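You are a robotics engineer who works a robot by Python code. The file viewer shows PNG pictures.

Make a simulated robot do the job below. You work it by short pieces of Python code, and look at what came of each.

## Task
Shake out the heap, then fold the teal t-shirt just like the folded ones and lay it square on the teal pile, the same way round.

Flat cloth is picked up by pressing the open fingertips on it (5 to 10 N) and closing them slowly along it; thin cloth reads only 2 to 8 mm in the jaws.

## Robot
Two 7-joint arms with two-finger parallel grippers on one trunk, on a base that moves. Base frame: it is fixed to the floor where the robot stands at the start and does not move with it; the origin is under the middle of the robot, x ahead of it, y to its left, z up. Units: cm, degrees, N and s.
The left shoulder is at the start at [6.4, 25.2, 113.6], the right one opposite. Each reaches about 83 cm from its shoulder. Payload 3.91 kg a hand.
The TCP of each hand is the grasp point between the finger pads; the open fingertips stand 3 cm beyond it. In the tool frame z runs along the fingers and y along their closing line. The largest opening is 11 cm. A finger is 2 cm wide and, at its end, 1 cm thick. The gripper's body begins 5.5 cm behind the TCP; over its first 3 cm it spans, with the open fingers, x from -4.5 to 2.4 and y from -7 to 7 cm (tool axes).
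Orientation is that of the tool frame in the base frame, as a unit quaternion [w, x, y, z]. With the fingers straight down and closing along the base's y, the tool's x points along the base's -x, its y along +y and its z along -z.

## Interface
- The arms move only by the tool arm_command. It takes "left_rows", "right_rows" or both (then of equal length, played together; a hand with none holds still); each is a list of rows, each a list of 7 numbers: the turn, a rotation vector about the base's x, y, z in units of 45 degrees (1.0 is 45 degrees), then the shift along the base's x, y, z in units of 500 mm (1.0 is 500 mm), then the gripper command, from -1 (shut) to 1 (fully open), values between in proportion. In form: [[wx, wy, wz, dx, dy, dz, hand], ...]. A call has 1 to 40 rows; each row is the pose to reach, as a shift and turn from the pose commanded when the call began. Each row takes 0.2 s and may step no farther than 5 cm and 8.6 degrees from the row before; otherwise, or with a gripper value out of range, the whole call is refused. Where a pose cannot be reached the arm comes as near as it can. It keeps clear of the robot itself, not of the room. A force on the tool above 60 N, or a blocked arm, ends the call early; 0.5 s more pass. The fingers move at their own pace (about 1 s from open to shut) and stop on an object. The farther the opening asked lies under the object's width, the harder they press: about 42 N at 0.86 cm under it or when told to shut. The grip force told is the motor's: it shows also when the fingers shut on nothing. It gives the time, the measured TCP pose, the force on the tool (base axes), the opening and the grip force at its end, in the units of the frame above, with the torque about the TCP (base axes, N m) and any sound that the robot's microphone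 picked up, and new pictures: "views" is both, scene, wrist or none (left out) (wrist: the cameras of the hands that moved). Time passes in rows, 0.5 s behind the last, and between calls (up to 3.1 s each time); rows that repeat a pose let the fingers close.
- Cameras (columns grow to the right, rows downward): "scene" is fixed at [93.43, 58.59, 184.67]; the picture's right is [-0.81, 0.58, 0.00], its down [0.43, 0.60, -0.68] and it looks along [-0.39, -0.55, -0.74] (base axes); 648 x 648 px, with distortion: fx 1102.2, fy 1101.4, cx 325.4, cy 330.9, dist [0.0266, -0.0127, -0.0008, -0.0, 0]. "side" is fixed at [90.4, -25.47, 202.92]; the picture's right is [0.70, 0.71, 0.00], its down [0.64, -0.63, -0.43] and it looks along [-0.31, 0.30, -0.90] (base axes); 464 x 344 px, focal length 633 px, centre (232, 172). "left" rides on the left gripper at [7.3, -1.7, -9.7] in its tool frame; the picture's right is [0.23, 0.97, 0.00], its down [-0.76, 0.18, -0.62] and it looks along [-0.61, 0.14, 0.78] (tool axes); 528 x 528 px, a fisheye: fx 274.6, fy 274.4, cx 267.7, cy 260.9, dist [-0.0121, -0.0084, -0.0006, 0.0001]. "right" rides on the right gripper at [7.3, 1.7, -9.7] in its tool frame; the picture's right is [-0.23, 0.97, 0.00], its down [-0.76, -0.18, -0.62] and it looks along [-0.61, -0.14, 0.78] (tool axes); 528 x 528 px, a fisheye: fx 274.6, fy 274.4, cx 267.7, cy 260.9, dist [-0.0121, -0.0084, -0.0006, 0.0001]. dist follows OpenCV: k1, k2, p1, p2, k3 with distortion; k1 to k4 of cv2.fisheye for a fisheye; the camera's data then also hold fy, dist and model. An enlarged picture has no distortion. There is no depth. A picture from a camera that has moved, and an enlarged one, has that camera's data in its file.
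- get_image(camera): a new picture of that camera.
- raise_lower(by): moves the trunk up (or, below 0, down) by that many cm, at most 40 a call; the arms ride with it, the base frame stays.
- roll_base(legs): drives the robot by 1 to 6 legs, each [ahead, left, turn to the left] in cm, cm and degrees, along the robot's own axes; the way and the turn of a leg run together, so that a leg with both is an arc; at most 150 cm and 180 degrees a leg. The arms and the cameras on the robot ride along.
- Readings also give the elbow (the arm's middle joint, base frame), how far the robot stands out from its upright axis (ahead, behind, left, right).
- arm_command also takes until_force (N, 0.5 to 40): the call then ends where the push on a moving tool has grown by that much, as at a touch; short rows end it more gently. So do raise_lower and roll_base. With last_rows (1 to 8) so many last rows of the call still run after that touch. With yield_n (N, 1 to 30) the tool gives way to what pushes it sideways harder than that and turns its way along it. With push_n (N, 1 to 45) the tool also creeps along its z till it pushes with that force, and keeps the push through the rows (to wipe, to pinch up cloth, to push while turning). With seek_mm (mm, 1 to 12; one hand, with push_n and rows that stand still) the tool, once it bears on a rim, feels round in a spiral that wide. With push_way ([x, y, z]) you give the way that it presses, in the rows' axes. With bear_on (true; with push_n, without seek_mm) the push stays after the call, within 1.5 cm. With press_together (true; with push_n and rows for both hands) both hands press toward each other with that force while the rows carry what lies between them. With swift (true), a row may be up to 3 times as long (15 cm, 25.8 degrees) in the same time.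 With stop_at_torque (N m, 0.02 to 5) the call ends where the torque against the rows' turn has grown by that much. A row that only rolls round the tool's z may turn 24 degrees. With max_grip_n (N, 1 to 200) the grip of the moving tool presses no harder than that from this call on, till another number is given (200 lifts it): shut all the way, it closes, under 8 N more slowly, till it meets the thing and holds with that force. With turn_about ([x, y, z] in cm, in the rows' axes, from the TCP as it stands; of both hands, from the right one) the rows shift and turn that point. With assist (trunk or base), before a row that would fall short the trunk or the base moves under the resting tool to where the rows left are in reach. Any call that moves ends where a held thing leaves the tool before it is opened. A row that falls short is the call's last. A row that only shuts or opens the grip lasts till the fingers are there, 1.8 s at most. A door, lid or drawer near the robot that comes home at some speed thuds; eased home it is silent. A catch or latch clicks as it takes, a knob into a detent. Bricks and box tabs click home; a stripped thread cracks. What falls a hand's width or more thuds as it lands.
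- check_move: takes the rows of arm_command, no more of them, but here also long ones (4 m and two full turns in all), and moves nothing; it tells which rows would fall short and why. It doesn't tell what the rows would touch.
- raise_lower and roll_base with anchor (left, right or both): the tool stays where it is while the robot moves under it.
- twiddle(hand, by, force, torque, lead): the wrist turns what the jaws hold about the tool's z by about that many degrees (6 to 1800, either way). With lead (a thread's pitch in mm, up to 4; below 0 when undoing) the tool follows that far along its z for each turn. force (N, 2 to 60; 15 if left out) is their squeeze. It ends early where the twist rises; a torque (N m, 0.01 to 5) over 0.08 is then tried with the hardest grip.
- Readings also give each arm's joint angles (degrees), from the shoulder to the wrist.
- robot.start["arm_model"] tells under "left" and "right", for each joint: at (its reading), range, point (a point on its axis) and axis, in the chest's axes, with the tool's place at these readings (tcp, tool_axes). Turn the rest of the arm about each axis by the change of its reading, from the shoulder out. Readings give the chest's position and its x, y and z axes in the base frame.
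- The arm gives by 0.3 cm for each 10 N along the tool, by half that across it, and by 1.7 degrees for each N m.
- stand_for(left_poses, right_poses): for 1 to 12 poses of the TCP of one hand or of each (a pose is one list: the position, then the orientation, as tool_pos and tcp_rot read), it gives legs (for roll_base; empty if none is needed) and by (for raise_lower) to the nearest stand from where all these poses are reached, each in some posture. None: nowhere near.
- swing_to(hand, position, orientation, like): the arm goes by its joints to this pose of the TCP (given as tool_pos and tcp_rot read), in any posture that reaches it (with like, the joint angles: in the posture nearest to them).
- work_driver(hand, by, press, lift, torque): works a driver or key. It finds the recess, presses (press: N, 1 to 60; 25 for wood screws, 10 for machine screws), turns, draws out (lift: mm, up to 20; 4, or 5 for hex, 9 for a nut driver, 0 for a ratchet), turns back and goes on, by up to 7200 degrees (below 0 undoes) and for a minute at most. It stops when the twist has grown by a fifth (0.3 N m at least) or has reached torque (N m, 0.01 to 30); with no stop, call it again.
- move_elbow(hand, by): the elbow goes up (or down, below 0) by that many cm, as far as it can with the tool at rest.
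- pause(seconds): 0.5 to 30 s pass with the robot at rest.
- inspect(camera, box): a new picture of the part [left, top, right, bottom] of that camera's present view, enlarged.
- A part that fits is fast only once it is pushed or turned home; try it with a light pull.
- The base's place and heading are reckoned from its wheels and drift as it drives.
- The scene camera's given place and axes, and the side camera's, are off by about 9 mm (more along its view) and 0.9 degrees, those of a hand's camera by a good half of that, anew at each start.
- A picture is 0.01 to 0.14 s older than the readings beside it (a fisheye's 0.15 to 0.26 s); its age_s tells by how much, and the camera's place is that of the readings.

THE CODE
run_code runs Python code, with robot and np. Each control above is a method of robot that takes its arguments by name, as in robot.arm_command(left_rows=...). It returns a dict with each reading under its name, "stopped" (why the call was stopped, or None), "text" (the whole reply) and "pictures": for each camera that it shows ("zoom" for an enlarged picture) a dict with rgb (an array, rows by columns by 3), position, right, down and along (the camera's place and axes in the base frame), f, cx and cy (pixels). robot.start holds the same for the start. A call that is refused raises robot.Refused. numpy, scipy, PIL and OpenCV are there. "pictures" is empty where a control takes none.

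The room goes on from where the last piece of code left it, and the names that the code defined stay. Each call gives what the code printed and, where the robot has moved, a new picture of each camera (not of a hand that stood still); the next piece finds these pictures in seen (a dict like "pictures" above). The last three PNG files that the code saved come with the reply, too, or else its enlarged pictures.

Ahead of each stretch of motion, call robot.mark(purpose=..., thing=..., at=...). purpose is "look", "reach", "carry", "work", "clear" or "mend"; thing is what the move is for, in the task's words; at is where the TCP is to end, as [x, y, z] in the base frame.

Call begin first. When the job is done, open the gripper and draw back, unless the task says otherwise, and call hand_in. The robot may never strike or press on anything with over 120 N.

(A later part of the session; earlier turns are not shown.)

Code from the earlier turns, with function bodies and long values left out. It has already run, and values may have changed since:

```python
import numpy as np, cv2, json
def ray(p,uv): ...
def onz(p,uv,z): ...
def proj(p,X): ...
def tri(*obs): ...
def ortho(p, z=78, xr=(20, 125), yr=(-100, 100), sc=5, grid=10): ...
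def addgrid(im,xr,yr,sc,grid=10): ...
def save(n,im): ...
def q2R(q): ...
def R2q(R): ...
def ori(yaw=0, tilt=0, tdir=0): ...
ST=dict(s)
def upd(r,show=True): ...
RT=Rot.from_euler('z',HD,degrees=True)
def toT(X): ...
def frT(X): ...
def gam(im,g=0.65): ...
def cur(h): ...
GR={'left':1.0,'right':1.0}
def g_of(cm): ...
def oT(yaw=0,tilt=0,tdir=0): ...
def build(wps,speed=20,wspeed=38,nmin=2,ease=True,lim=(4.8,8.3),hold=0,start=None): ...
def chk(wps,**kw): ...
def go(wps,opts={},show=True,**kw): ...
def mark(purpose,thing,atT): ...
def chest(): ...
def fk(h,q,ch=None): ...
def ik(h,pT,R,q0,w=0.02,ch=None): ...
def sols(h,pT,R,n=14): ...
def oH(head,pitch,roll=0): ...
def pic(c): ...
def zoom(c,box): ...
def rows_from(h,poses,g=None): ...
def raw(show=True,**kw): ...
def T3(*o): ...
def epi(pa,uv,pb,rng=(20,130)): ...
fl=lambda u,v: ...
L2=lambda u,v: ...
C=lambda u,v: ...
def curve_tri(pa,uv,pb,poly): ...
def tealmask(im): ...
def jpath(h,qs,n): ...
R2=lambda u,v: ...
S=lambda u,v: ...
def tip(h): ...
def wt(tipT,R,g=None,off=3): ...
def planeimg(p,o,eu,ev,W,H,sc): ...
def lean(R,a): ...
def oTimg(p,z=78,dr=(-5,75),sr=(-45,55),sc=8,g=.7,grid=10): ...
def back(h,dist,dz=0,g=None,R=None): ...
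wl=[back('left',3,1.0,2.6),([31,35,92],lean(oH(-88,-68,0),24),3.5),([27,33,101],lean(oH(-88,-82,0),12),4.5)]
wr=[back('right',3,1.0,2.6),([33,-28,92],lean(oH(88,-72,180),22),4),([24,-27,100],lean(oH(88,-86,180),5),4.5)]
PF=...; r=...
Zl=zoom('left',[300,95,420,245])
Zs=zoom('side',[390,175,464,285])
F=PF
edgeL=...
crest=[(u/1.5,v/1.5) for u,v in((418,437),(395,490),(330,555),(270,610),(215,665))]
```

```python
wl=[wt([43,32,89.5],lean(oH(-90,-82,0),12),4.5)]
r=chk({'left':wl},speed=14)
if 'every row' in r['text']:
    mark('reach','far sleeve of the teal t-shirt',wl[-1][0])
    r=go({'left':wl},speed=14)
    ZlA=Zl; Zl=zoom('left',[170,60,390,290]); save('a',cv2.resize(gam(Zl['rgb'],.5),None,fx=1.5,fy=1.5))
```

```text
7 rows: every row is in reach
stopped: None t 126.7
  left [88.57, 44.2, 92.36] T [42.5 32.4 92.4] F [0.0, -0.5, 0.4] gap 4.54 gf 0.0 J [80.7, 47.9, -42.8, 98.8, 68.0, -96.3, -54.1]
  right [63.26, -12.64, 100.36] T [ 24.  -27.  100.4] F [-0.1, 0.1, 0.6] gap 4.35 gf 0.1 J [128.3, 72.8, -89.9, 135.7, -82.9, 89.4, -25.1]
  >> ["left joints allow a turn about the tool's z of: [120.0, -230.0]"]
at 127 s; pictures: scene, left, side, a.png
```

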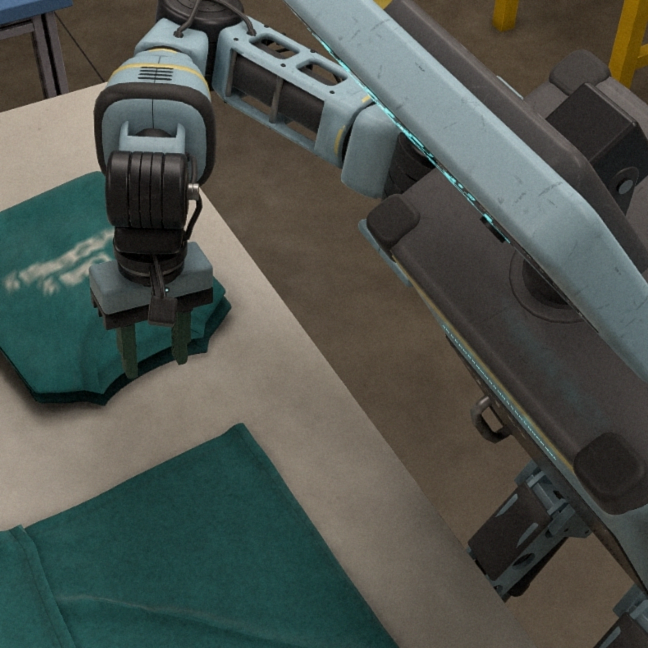

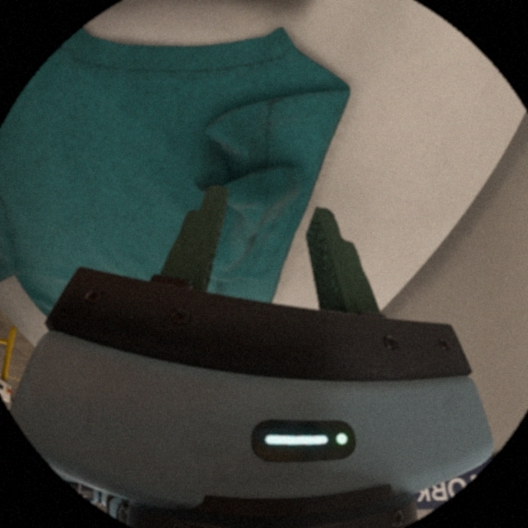

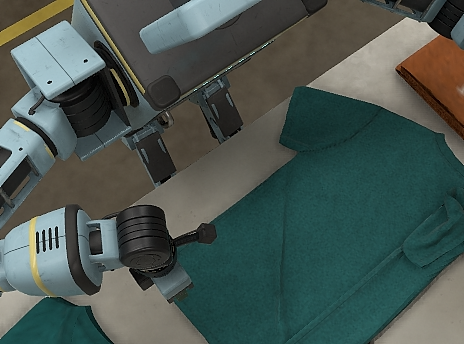

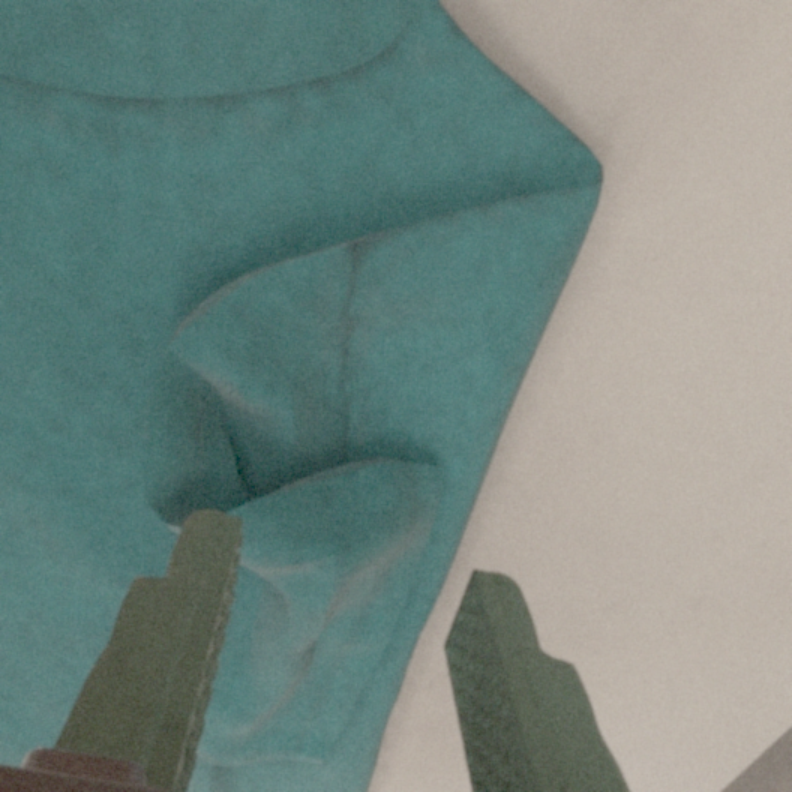

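```python
A=lambda u,v:(ZlA,(u/1.5,v/1.5)); B=lambda u,v:(Zl,(u/1.5,v/1.5))
print('cuff corner',T3(A(418,437),B(438,466)))
print('fold corner',T3(A(634,160),B(602,176)))
print('shoulder pt',T3(A(412,213),B(357,243)))
print('neck far',T3((PF['left'],(382,77)),(pic('left'),(283,28))))
print('peak',T3(A(195,470),B(170,522)), T3(A(240,300),B(178,350)))
for uv in((220,480),(250,470),(290,445),(330,428),(375,425)):
    print(uv,curve_tri(ZlA,(uv[0]/1.5,uv[1]/1.5),Zl,[(u/1.5,v/1.5) for u,v in((170,522),(235,505),(290,482),(350,462),(400,458),(438,466))]))
```

```text
cuff corner (array([48.5, 30.2, 79.2]), [0.08, 0.08])
fold corner (array([50.7, 38.7, 78.4]), [0.07, 0.07])
shoulder pt (array([44.2, 36.1, 79. ]), [0.09, 0.09])
neck far (array([43.9, 42.2, 77.7]), [0.02, 0.02])
peak (array([39.6, 28.9, 81.9]), [0.19, 0.19]) (array([39.7, 33.1, 80.1]), [0.19, 0.19])
(220, 480) (array([39.7, 29.5, 83.2]), [0.01, 0.01])
(250, 470) (array([41.5, 29.2, 81.6]), [0.0, 0.0])
(290, 445) (array([45.3, 28.5, 77.4]), [0.0, 0.0])
(330, 428) (array([45.4, 29.8, 78.9]), [0.12, 0.12])
(375, 425) (array([44.5, 31.3, 81.9]), [0.06, 0.06])
at 127 s; pictures: none, as the robot has not moved
```

```python
RLd=oH(-90,-90,0)
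wl=[wt([45.6,28.6,84],RLd,5.5),wt([45.7,28.3,79.4],RLd,5.5)]
r=chk({'left':wl},speed=10)
if 'every row' in r['text']:
    mark('reach','far sleeve of the teal t-shirt',wl[-1][0])
    r=go({'left':wl},speed=9)
    save('a',cv2.resize(gam(zoom('left',[170,100,390,300])['rgb'],.5),None,fx=1.3,fy=1.3))
```

```text
6 rows: every row is in reach
stopped: None t 128.7
  left [91.32, 39.8, 83.22] T [45.7 28.3 83.2] F [-0.2, 2.3, 18.0] gap 5.47 gf 0.4 J [84.1, 32.5, -53.6, 77.0, 59.5, -99.0, -56.9]
  right [63.16, -12.67, 100.35] T [ 23.9 -27.1 100.4] F [0.0, 0.2, 0.6] gap 4.35 gf 0.0 J [128.2, 72.8, -89.9, 135.7, -82.9, 89.3, -25.1]
  >> ["left joints allow a turn about the tool's z of: [120.0, -250.0]"]
at 129 s; pictures: scene, left, side, a.png
```

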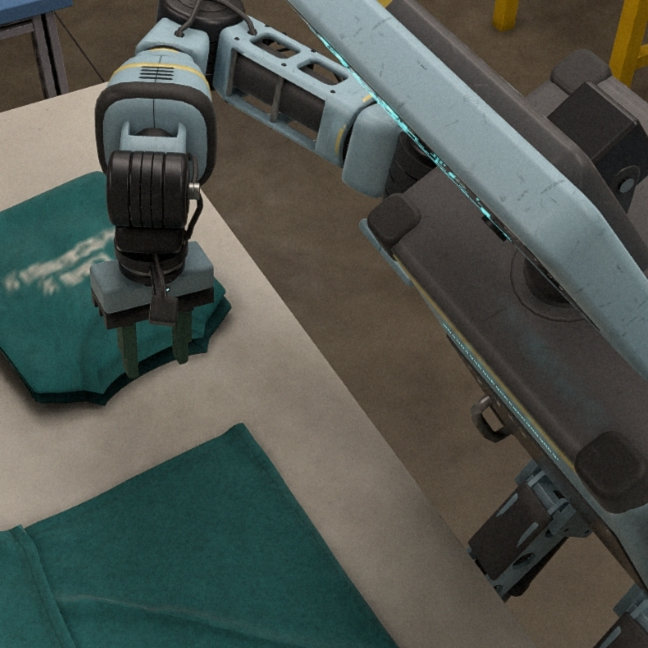

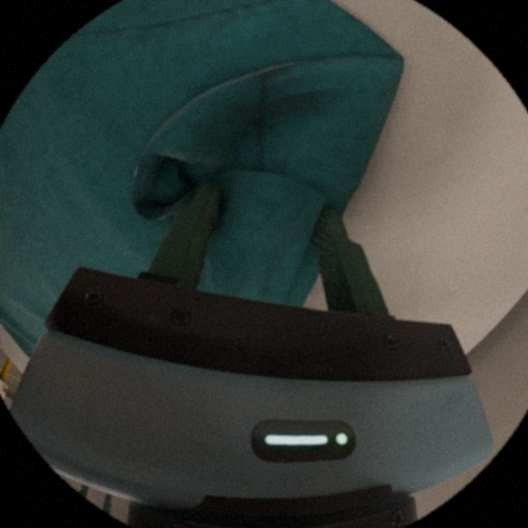

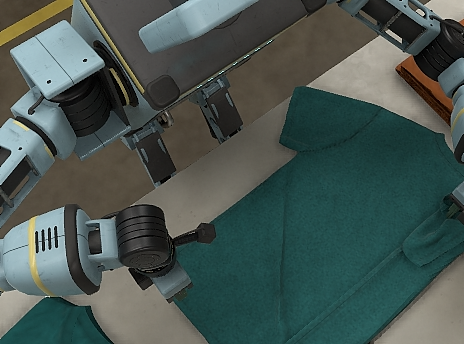

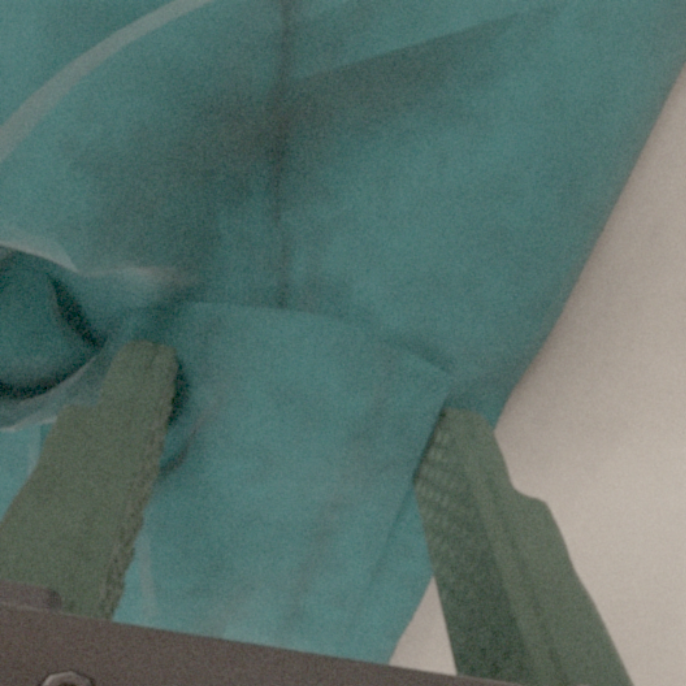

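```python
print(ST['left_torque'])
mark('work','far sleeve of the teal t-shirt',[45.7,28.3,83.4])
dz=0.95/50
rows=[[0,0,0,0,0,dz,GR['left']]]*2+[[0,0,0,0,0,dz,g_of(w)] for w in(4.7,3.9,3.1,2.3,1.5,0,0,0)]
r=raw(left_rows=rows)
save('a',cv2.resize(gam(zoom('left',[170,100,390,300])['rgb'],.5),None,fx=1.3,fy=1.3))
```

```text
[-0.03, 0.63, -0.08]
stopped: None t 137.0
  left [91.22, 39.8, 83.42] T [45.6 28.3 83.4] F [0.1, 0.0, 1.7] gap 0.61 gf 16.2 J [83.9, 33.0, -53.4, 78.3, 59.5, -99.0, -56.4]
  right [63.26, -12.65, 100.38] T [ 24.  -27.  100.4] F [-0.2, 0.3, 0.7] gap 4.35 gf 0.1 J [128.3, 72.8, -89.9, 135.7, -82.9, 89.4, -25.1]
at 137 s; pictures: scene, left, side, a.png
```

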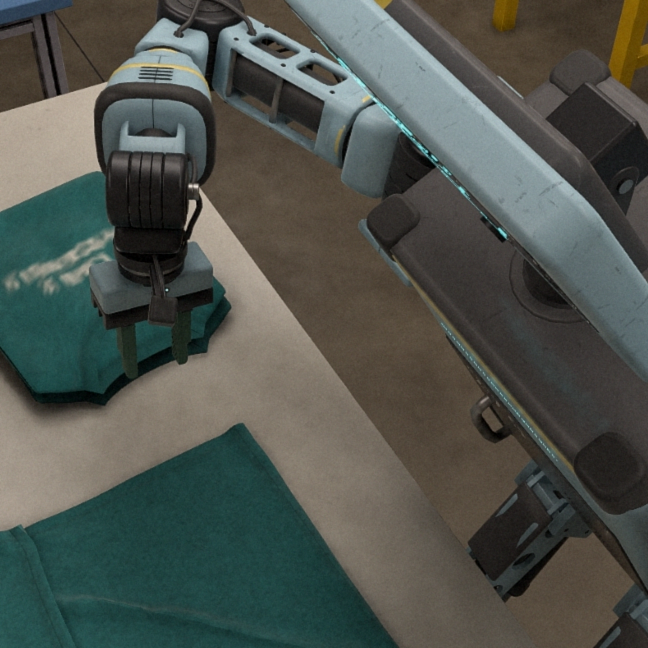

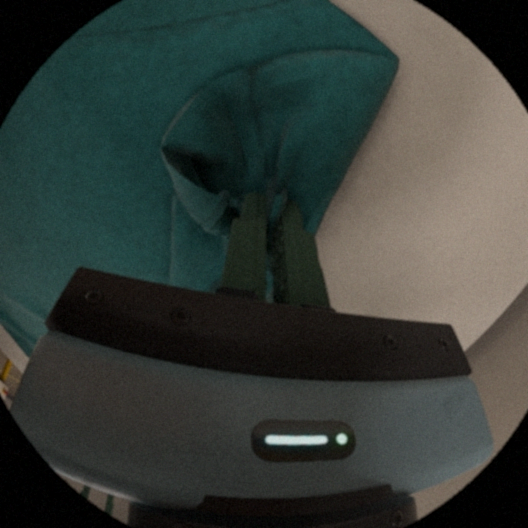

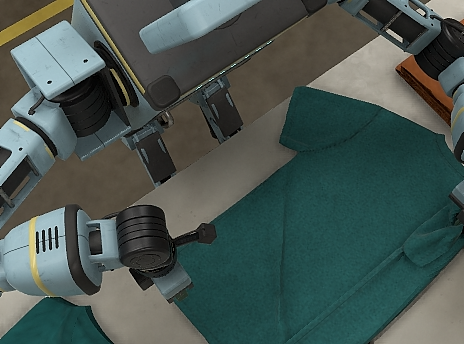

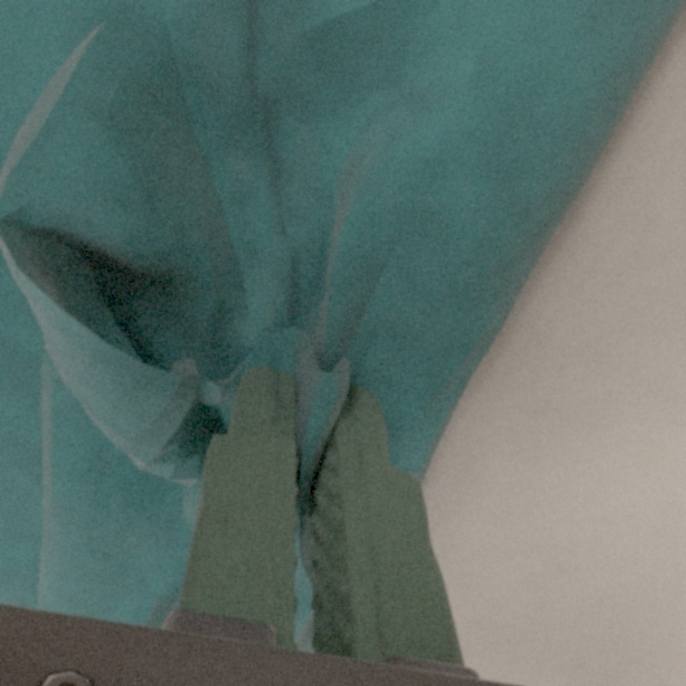

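```python
wl=[wt([42.5,27.8,85.5],RLd,0)]
mark('carry','far sleeve of the teal t-shirt',[31,24.5,84])
r=go({'left':wl},speed=8)
save('a',cv2.resize(gam(zoom('side',[390,165,464,285])['rgb'],.7),None,fx=1.5,fy=1.5))
```

```text
stopped: None t 138.4
  left [88.05, 39.68, 88.43] T [42.5 27.8 88.4] F [0.1, -0.1, 0.0] gap 0.54 gf 42.0 J [87.6, 38.3, -55.8, 89.7, 66.5, -104.0, -48.4]
  right [63.27, -12.64, 100.37] T [ 24.  -27.  100.4] F [-0.2, 0.2, 0.7] gap 4.35 gf 0.0 J [128.3, 72.8, -89.9, 135.7, -82.9, 89.4, -25.1]
  >> ["left joints allow a turn about the tool's z of: [120.0, -220.0]"]
at 138 s; pictures: scene, left, side, a.png
```

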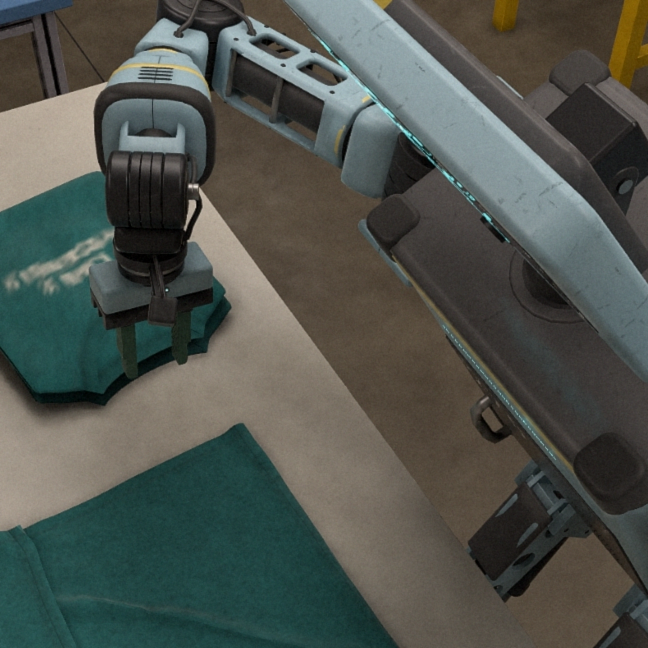

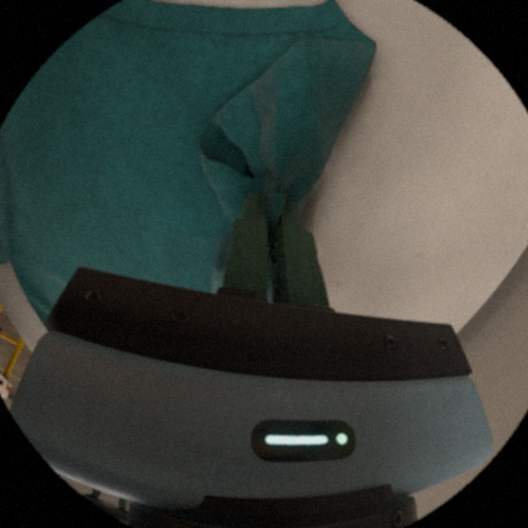

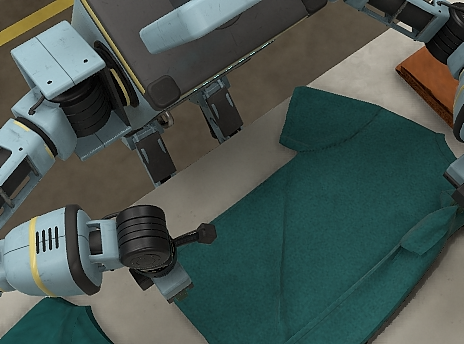

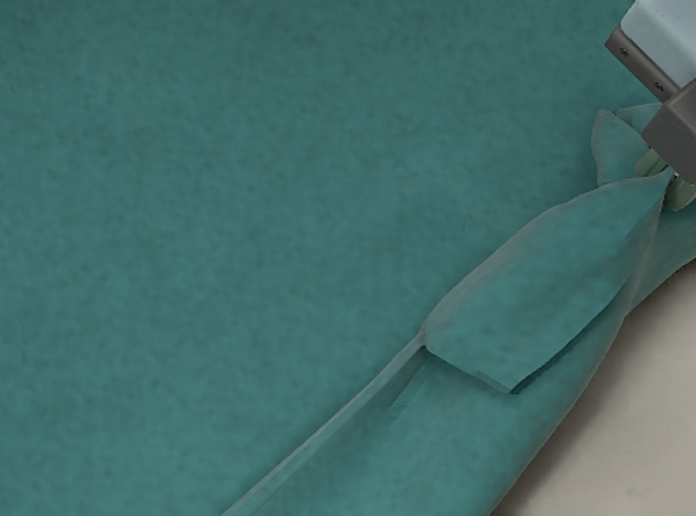

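```python
mark('mend','far sleeve of the teal t-shirt',[46,28.3,84])
rows=build({'left':[wt([45.2,28.2,83],RLd,0),wt([46.4,28.3,80.9],RLd,0)]},speed=8)['left_rows']
last=rows[-1]
rows+= [last[:6]+[g_of(4.0)]]
r=raw(left_rows=rows)
save('a',cv2.resize(gam(zoom('left',[150,60,390,300])['rgb'],.5),None,fx=1.4,fy=1.4))
save('b',cv2.resize(gam(zoom('side',[390,165,464,285])['rgb'],.7),None,fx=1.5,fy=1.5))
```

```text
stopped: None t 144.3
  left [92.01, 39.69, 83.9] T [46.4 28.3 83.9] F [0.1, 0.2, 0.1] gap 4.03 gf 0.1 J [87.5, 33.1, -57.8, 75.8, 62.6, -97.3, -55.9]
  right [63.27, -12.64, 100.37] T [ 24.  -27.  100.4] F [-0.2, 0.4, 0.7] gap 4.35 gf 0.1 J [128.3, 72.8, -89.9, 135.7, -82.9, 89.4, -25.1]
at 144 s; pictures: scene, left, side, a.png, b.png
```

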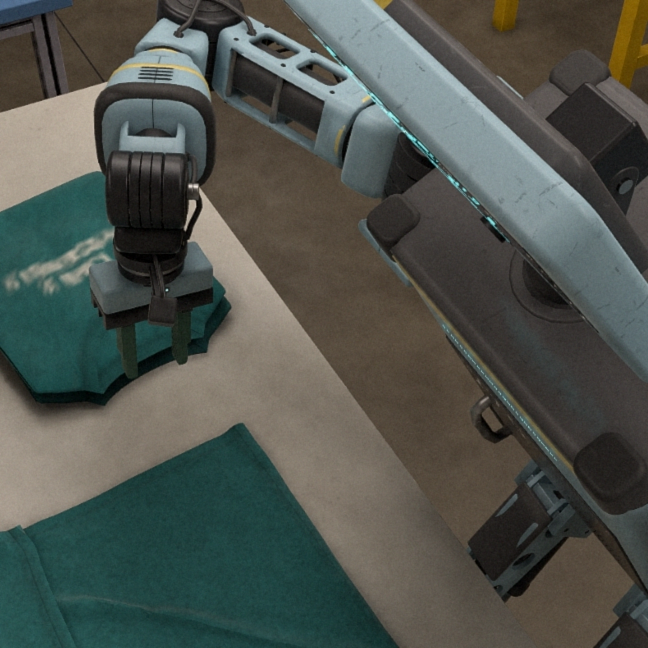

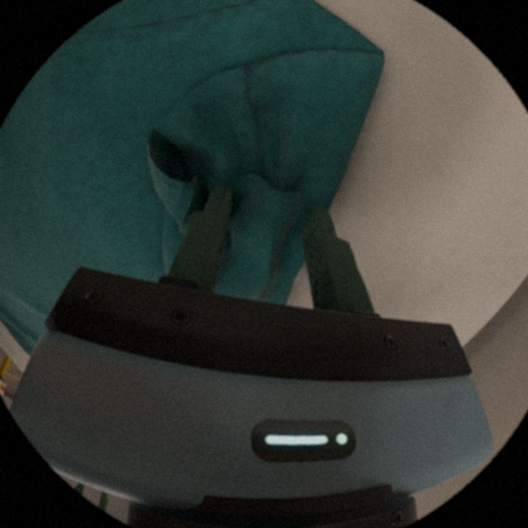

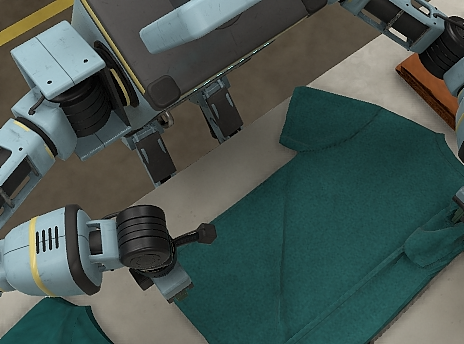

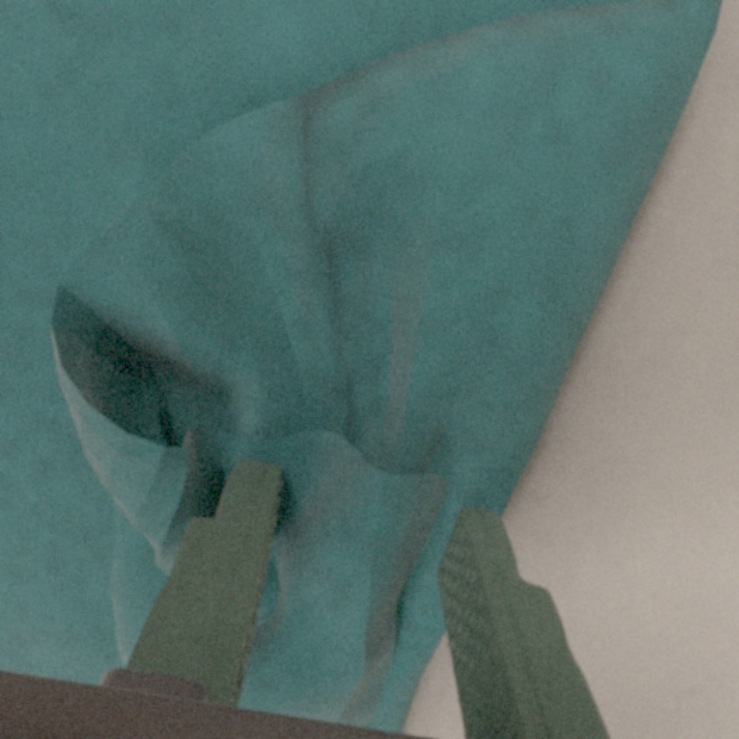

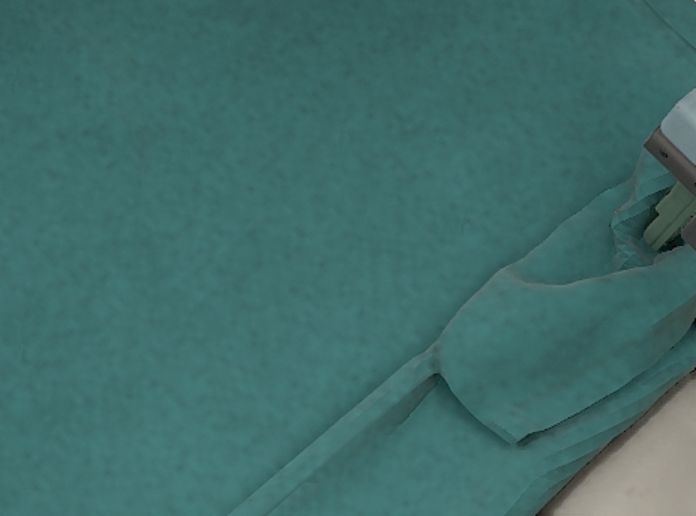

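```python
rows=rows_from('left',[wt([46.3,28.3,81.4],RLd)[:2]]*6)
for rr in rows[1:]: rr[6]=-1
r=raw(left_rows=rows)
save('a',cv2.resize(gam(zoom('left',[150,60,390,300])['rgb'],.5),None,fx=1.4,fy=1.4))
```

```text
stopped: None t 146.0
  left [91.94, 39.64, 84.47] T [46.4 28.2 84.5] F [-0.3, 0.2, 0.4] gap 0.54 gf 41.9 J [87.8, 33.4, -57.6, 76.5, 62.8, -97.9, -56.1]
  right [63.26, -12.64, 100.37] T [ 24.  -27.  100.4] F [-0.2, 0.2, 0.7] gap 4.35 gf 0.1 J [128.3, 72.8, -89.9, 135.7, -82.9, 89.4, -25.1]
at 146 s; pictures: scene, left, side, a.png
```

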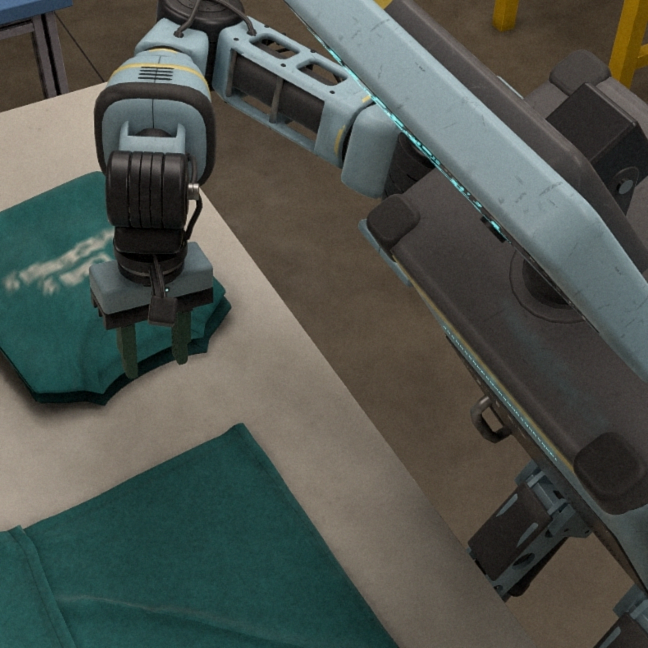

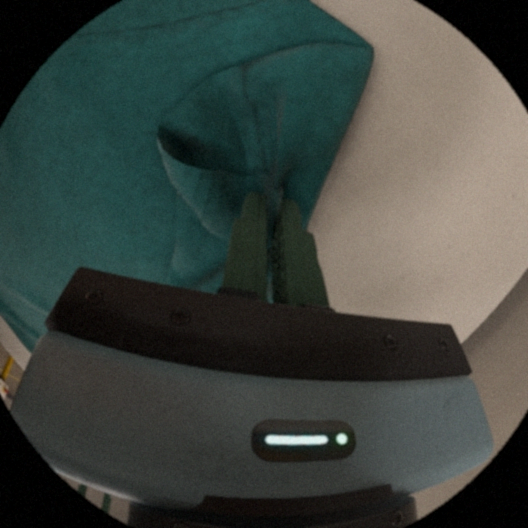

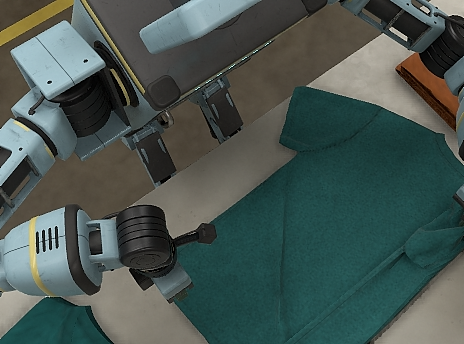

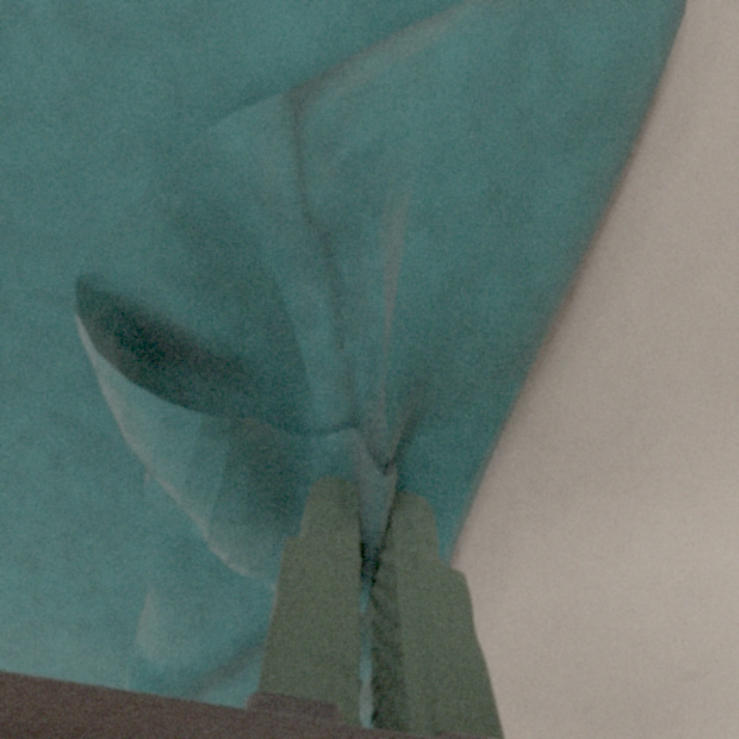

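```python
mark('mend','far sleeve of the teal t-shirt',[44,29,91])
P=lambda d,s_,z:wt([d,s_,z],RLd)[:2]
rows=rows_from('left',[P(46.6,28.3,80.8),P(46.8,28.3,80.4),P(46.9,28.3,80.3),P(47,28.3,80.3),P(47,28.3,80.3),P(47,28.3,81.5),P(46.5,28.8,84),P(45,30,87),P(43.5,31,89)])
for rr,w in zip(rows,(0,1.8,3.2,4.6,5.5,5.5,5.5,5.5,5.5)): rr[6]=g_of(w)
r=raw(left_rows=rows)
Zl=zoom('left',[150,30,390,290]); Zs=zoom('side',[390,165,464,285])
save('a',cv2.resize(gam(Zl['rgb'],.5),None,fx=1.5,fy=1.5))
save('b',cv2.resize(gam(Zs['rgb'],.7),None,fx=1.8,fy=1.8))
save('c',np.hstack([oTimg(pic('left'),79.3,dr=(25,60),sr=(10,50),g=.55,sc=12,grid=5),oTimg(pic('side'),79.3,dr=(25,60),sr=(0,40),sc=12,grid=5)]))
```

```text
stopped: None t 148.3
  left [89.35, 42.75, 91.99] T [43.4 31.  92. ] F [0.1, 0.4, 0.1] gap 5.47 gf 0.0 J [93.6, 42.0, -58.1, 87.8, 71.4, -104.3, -51.6]
  right [63.26, -12.65, 100.37] T [ 24.  -27.  100.4] F [-0.4, 0.3, 0.7] gap 4.35 gf 0.1 J [128.3, 72.9, -89.8, 135.7, -82.8, 89.4, -25.1]
at 148 s; pictures: scene, left, side, a.png, b.png, c.png
```

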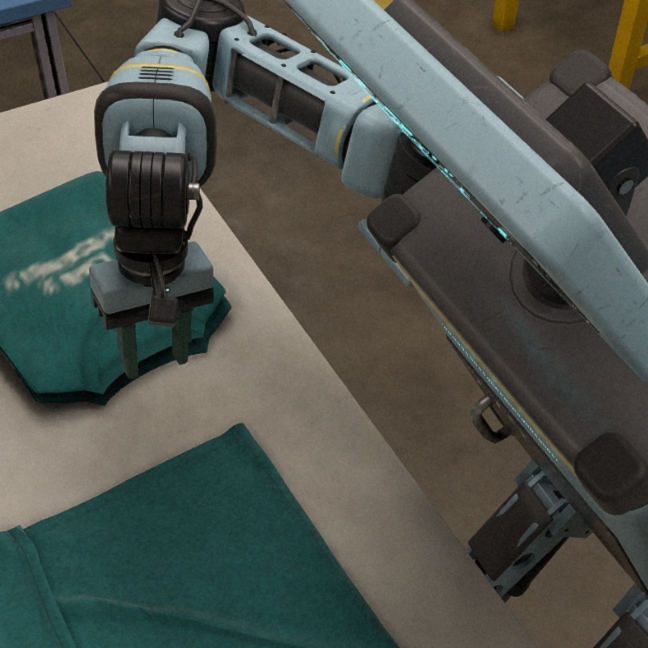

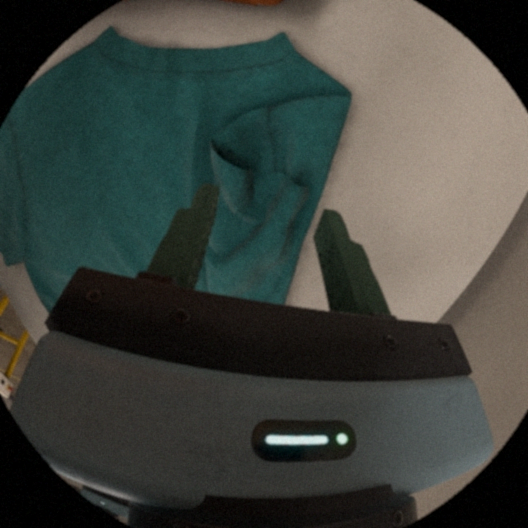

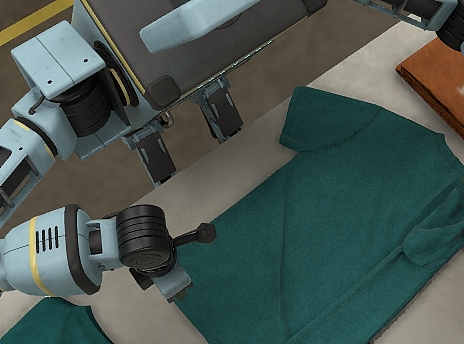

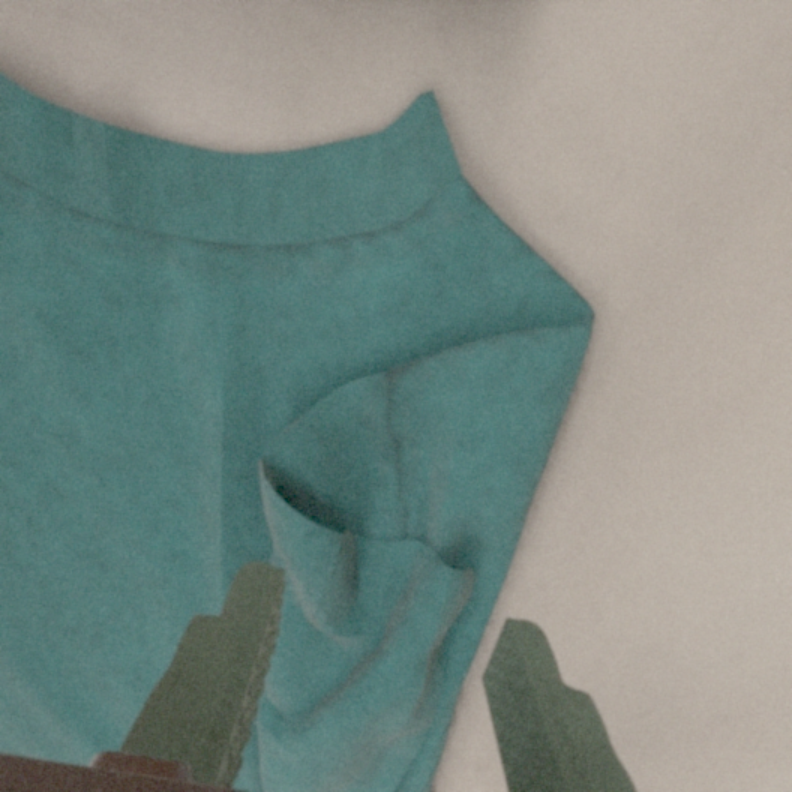

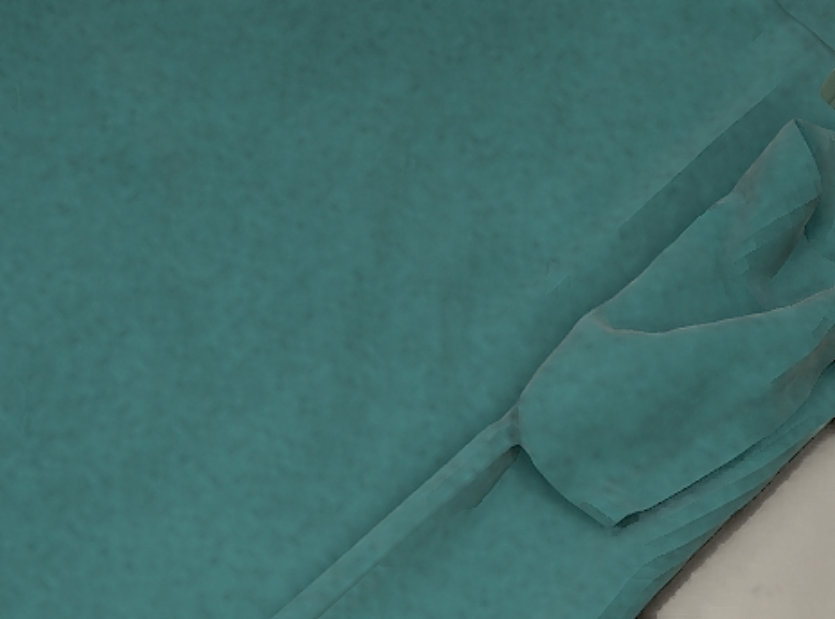

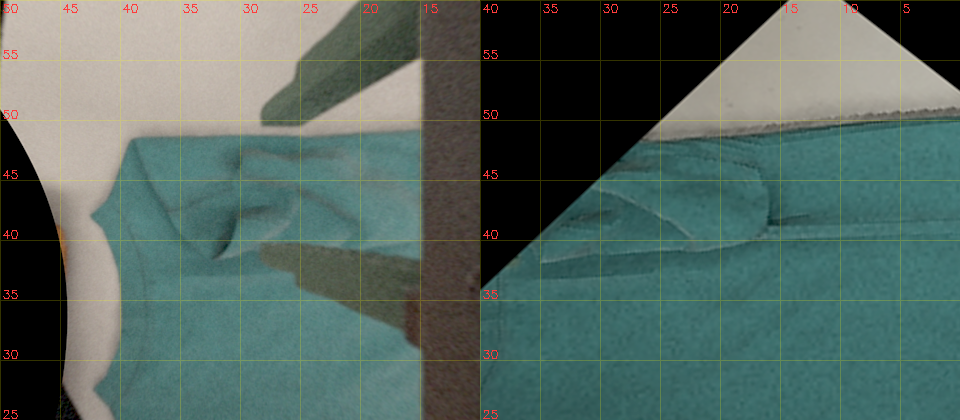

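```python
mark('mend','far shoulder of the teal t-shirt',[47.3,33.5,83])
r=go({'left':[wt([45.8,33.3,82],RLd,1.0)]},speed=8,nmin=5)
rows=[[0,0,0,0,0,-0.5*(i+1)/50,GR['left']] for i in range(6)]
r=raw(left_rows=rows,until_force=2.5); print(tip('left'))
```

```text
stopped: None t 149.7
  left [92.0, 44.7, 84.92] T [45.8 33.3 84.9] F [-0.1, -0.2, 0.1] gap 1.02 gf 0.1 J [89.2, 39.9, -59.9, 77.2, 66.9, -95.9, -59.7]
  right [63.26, -12.64, 100.38] T [ 24.  -27.  100.4] F [-0.4, 0.4, 0.5] gap 4.35 gf 0.0 J [128.4, 72.8, -89.8, 135.7, -82.8, 89.4, -25.1]
  >> ["left joints allow a turn about the tool's z of: [110.0, -250.0]"]
stopped: stopped in row 6 (left hand): the force on the tool changed by as much as was asked; the commanded pose now lies on the row's line, as far along as the tool got t 151.3
  left [91.98, 44.75, 83.06] T [45.8 33.3 83.1] F [0.3, 0.3, 2.4] gap 1.02 gf 0.1 J [87.6, 39.4, -60.2, 76.0, 65.9, -93.9, -60.3]
  right [63.24, -12.65, 100.37] T [ 24.  -27.  100.4] F [-0.1, 0.3, 0.7] gap 4.35 gf 0.1 J [128.3, 72.8, -89.8, 135.7, -82.8, 89.4, -25.1]
  >> ["stopped in row 6 (left hand): the force on the tool changed by as much as was asked; the commanded pose now lies on the row's line, as far along as the tool got"]
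[45.80067511 33.32567746 80.060006  ]
at 151 s; pictures: scene, left, side
```

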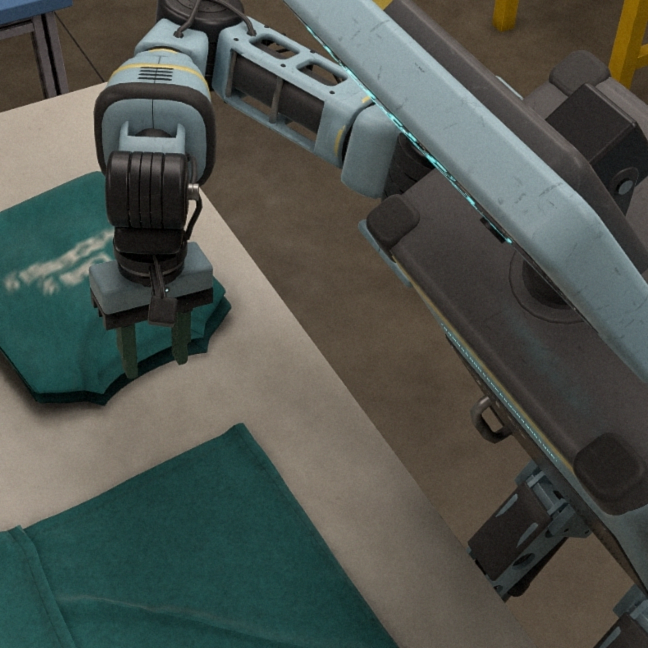

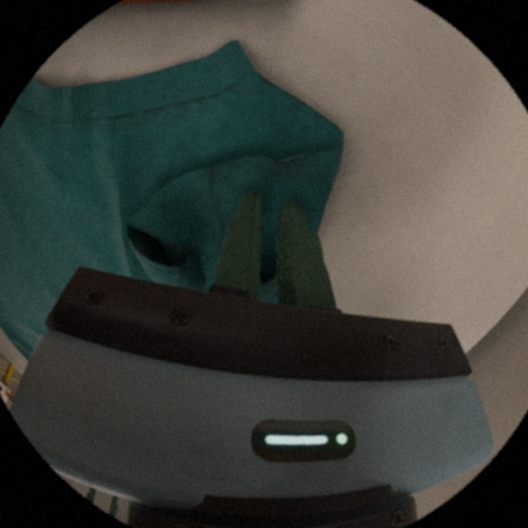

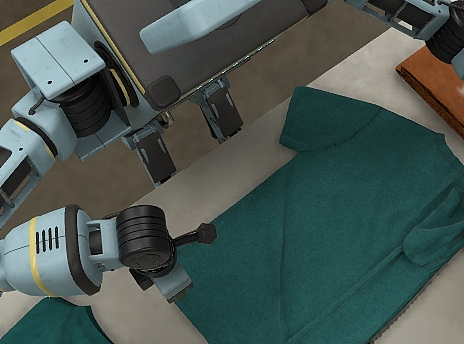

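```python
v=RT.apply([1,0,0])
rows=[[0,0,0,*(v*a/50+np.array([0,0,dz/50])),GR['left']] for a,dz in((0.4,-.05),(1.0,-.05),(1.5,-.05),(1.6,-.05),(1.6,1.5),(1.0,4))]
p0=cur('left')
last=(p0[0]+v*1.0+np.array([0,0,4]),p0[1])
rest=build({'left':[wt([34,29,93],oH(-75,-90,0),3),wt([22,25,93],oH(-58,-90,0),4)]},speed=18,start={'left':last})['left_rows']
for rr in rest: rr[3:6]=list(np.array(rr[3:6])+(last[0]-p0[0])/50)
c=robot.check_move(left_rows=rows+rest); print(c['text'])
if 'every row' in c['text']:
    r=raw(left_rows=np.array(rows+rest).tolist())
    save('a',oTimg(pic('left'),79.6,sc=12,g=.55,dr=(-5,55),sr=(0,50),grid=5))
```

```text
every row is in reach
stopped: None t 154.8
  left [67.35, 39.24, 95.92] T [22.  25.  95.9] F [0.2, 0.0, 0.2] gap 3.94 gf 0.1 J [97.5, 57.4, -64.8, 137.7, 89.2, -103.3, 19.7]
  right [63.27, -12.65, 100.37] T [ 24.  -27.  100.4] F [-0.4, 0.3, 0.9] gap 4.35 gf 0.1 J [128.3, 72.9, -89.8, 135.7, -82.8, 89.4, -25.1]
at 155 s; pictures: scene, left, side, a.png
```

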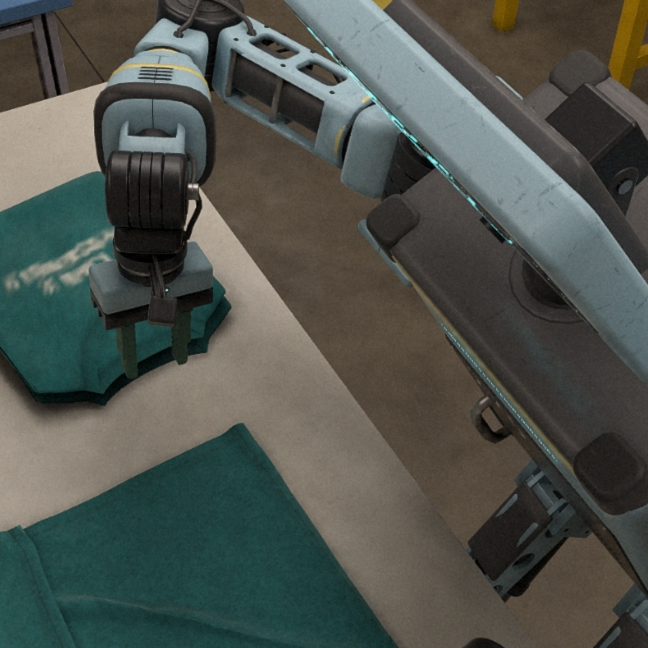

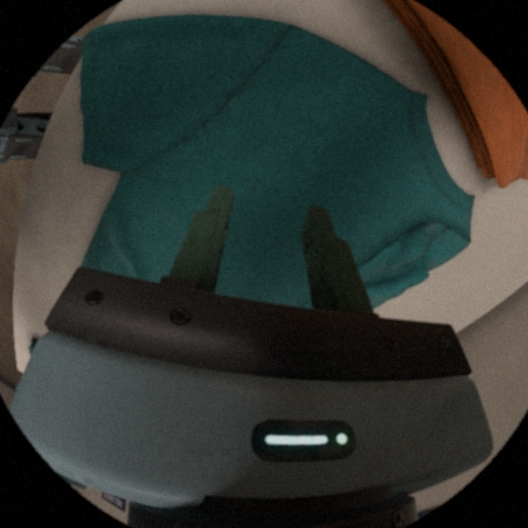

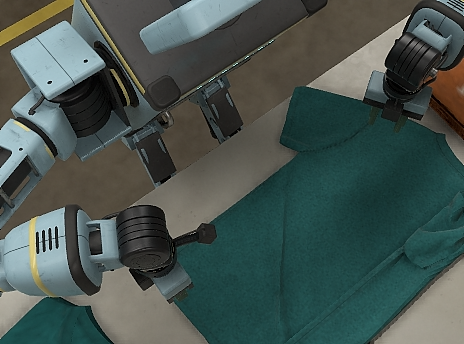

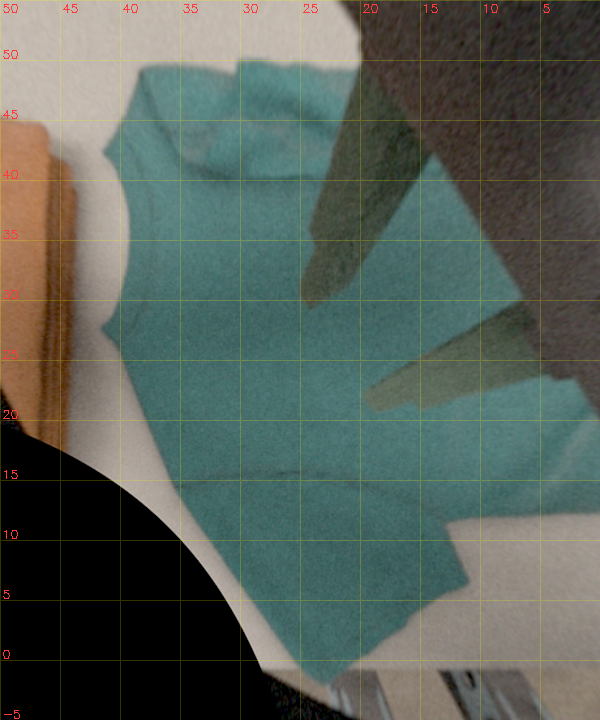

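```python
ZT=79.45
RLp=oH(-55,-90,0); RRp=oH(92,-90,180)
mark('reach','near side of the teal t-shirt',[2.7,20.8,87])
r=upd(robot.roll_base(legs=[[-13,0,0]]),False); print(toT(ST['robot x, y, heading'][:2]+[0]))
wl=[wt([2.65,20.8,83.5],RLp,4)]; wr=[wt([16.3,-26.0,83.5],RRp,4)]
r=chk({'left':wl+[wt([2.65,20.8,79.5],RLp,4)],'right':wr+[wt([16.3,-26.0,79.5],RRp,4)]},speed=12)
if 'every row' in r['text']:
    r=go({'left':wl,'right':wr},speed=12)
    PF={c:pic(c) for c in('scene','side','left','right')}
    save('a',np.hstack([oTimg(PF['left'],79.7,sc=20,g=.55,dr=(-7,18),sr=(10,35),grid=5),oTimg(PF['right'],79.7,sc=20,dr=(5,30),sr=(-35,-10),grid=5)]))
```

```text
[-26.27255083   2.16957894   0.        ]
9 rows: left hand would fall short: row 4, 5, 6 (row 4: joint 4 at its end (1 is at the shoulder); short by 1.2 cm and 0.0 degrees; another posture of the arm reaches the last pose; with assist the robot looks for a place from which the rows are in reach)
at 156 s; pictures: scene, right, left, side
```

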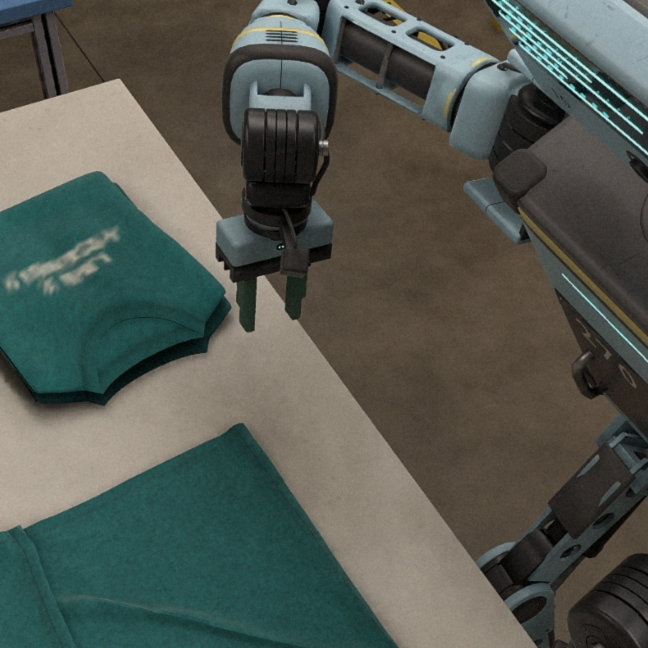

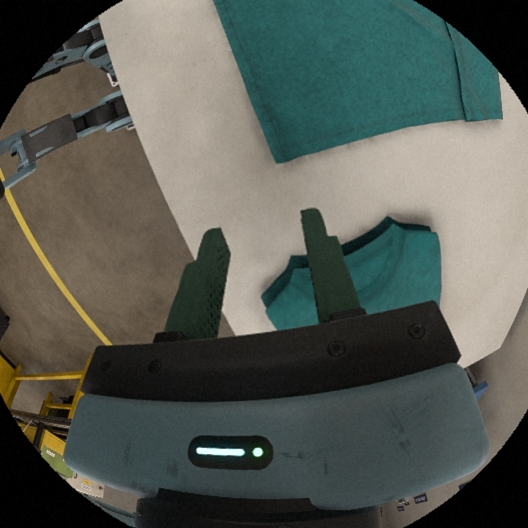

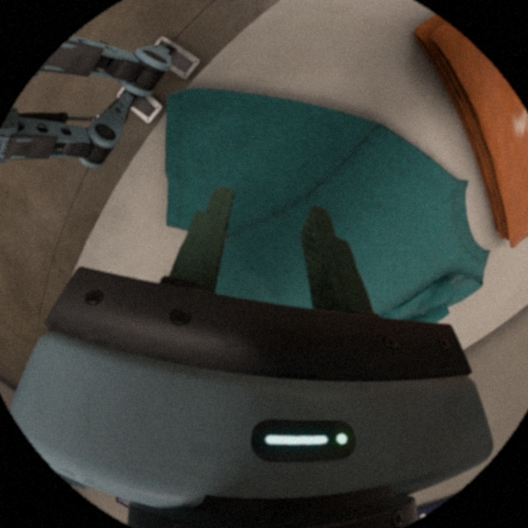

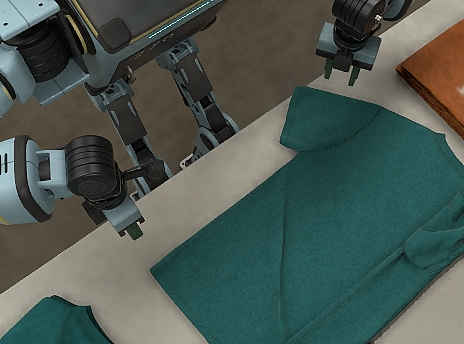

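```python
PG=dict(seen)
print('hem corner',toT(onz(PG['right'],(279,163),79.7)).round(1),T3((PG['right'],(279,163)),(PF['right'],(177,196))))
print('far corner',toT(onz(PG['right'],(502,119),79.9)).round(1),T3((PG['right'],(502,119)),(PF['right'],(451,122))))
print('cuff',toT(onz(PG['left'],[(168,95),(166,150),(167,224)],79.7)).round(1))
wl=[wt([6.5,22,86],RLp,4),wt([3.6,20.8,82.3],RLp,4)]; wr=[wt([14.5,-26.0,88],RRp,4),wt([16.3,-26.0,82.3],RRp,4)]
r=chk({'left':wl+[wt([2.65,20.8,79.8],RLp,4)],'right':wr+[wt([16.3,-26.0,79.8],RRp,4)]},speed=12)
if 'every row' in r['text']:
    r=go({'left':wl,'right':wr},speed=12)
    PF={c:pic(c) for c in('scene','side','left','right')}
    save('a',np.hstack([oTimg(PF['left'],79.7,sc=20,g=.55,dr=(-7,18),sr=(10,35),grid=5),oTimg(PF['right'],79.7,sc=20,dr=(5,30),sr=(-35,-10),grid=5)]))
```

```text
hem corner [ 12.9 -28.4  79.7] (array([ 13. , -29. ,  77.6]), [0.04, 0.04])
far corner [ 49.7 -26.7  79.9] (array([ 53.1, -27.3,  77.2]), [0.09, 0.09])
cuff [[-2.8 23.  79.7]
 [ 0.6 18.4 79.7]
 [ 5.7 11.2 79.7]]
8 rows: every row is in reach
stopped: None t 157.8
  left [49.03, 37.24, 85.12] T [ 4.  20.9 85.1] F [0.0, 0.2, 0.0] gap 3.94 gf 0.0 J [83.6, 51.8, -76.3, 142.4, 67.2, -97.4, 31.3]
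  right [56.15, -10.75, 85.12] T [ 16.7 -26.   85.1] F [0.1, 0.2, 0.9] gap 4.03 gf 0.1 J [112.8, 59.5, -101.6, 118.7, -99.3, 77.9, -31.3]
  >> ["left joints allow a turn about the tool's z of: [210.0, -150.0]", "right joints allow a turn about the tool's z of: [200.0, -140.0]"]
at 158 s; pictures: scene, right, left, side, a.png
```

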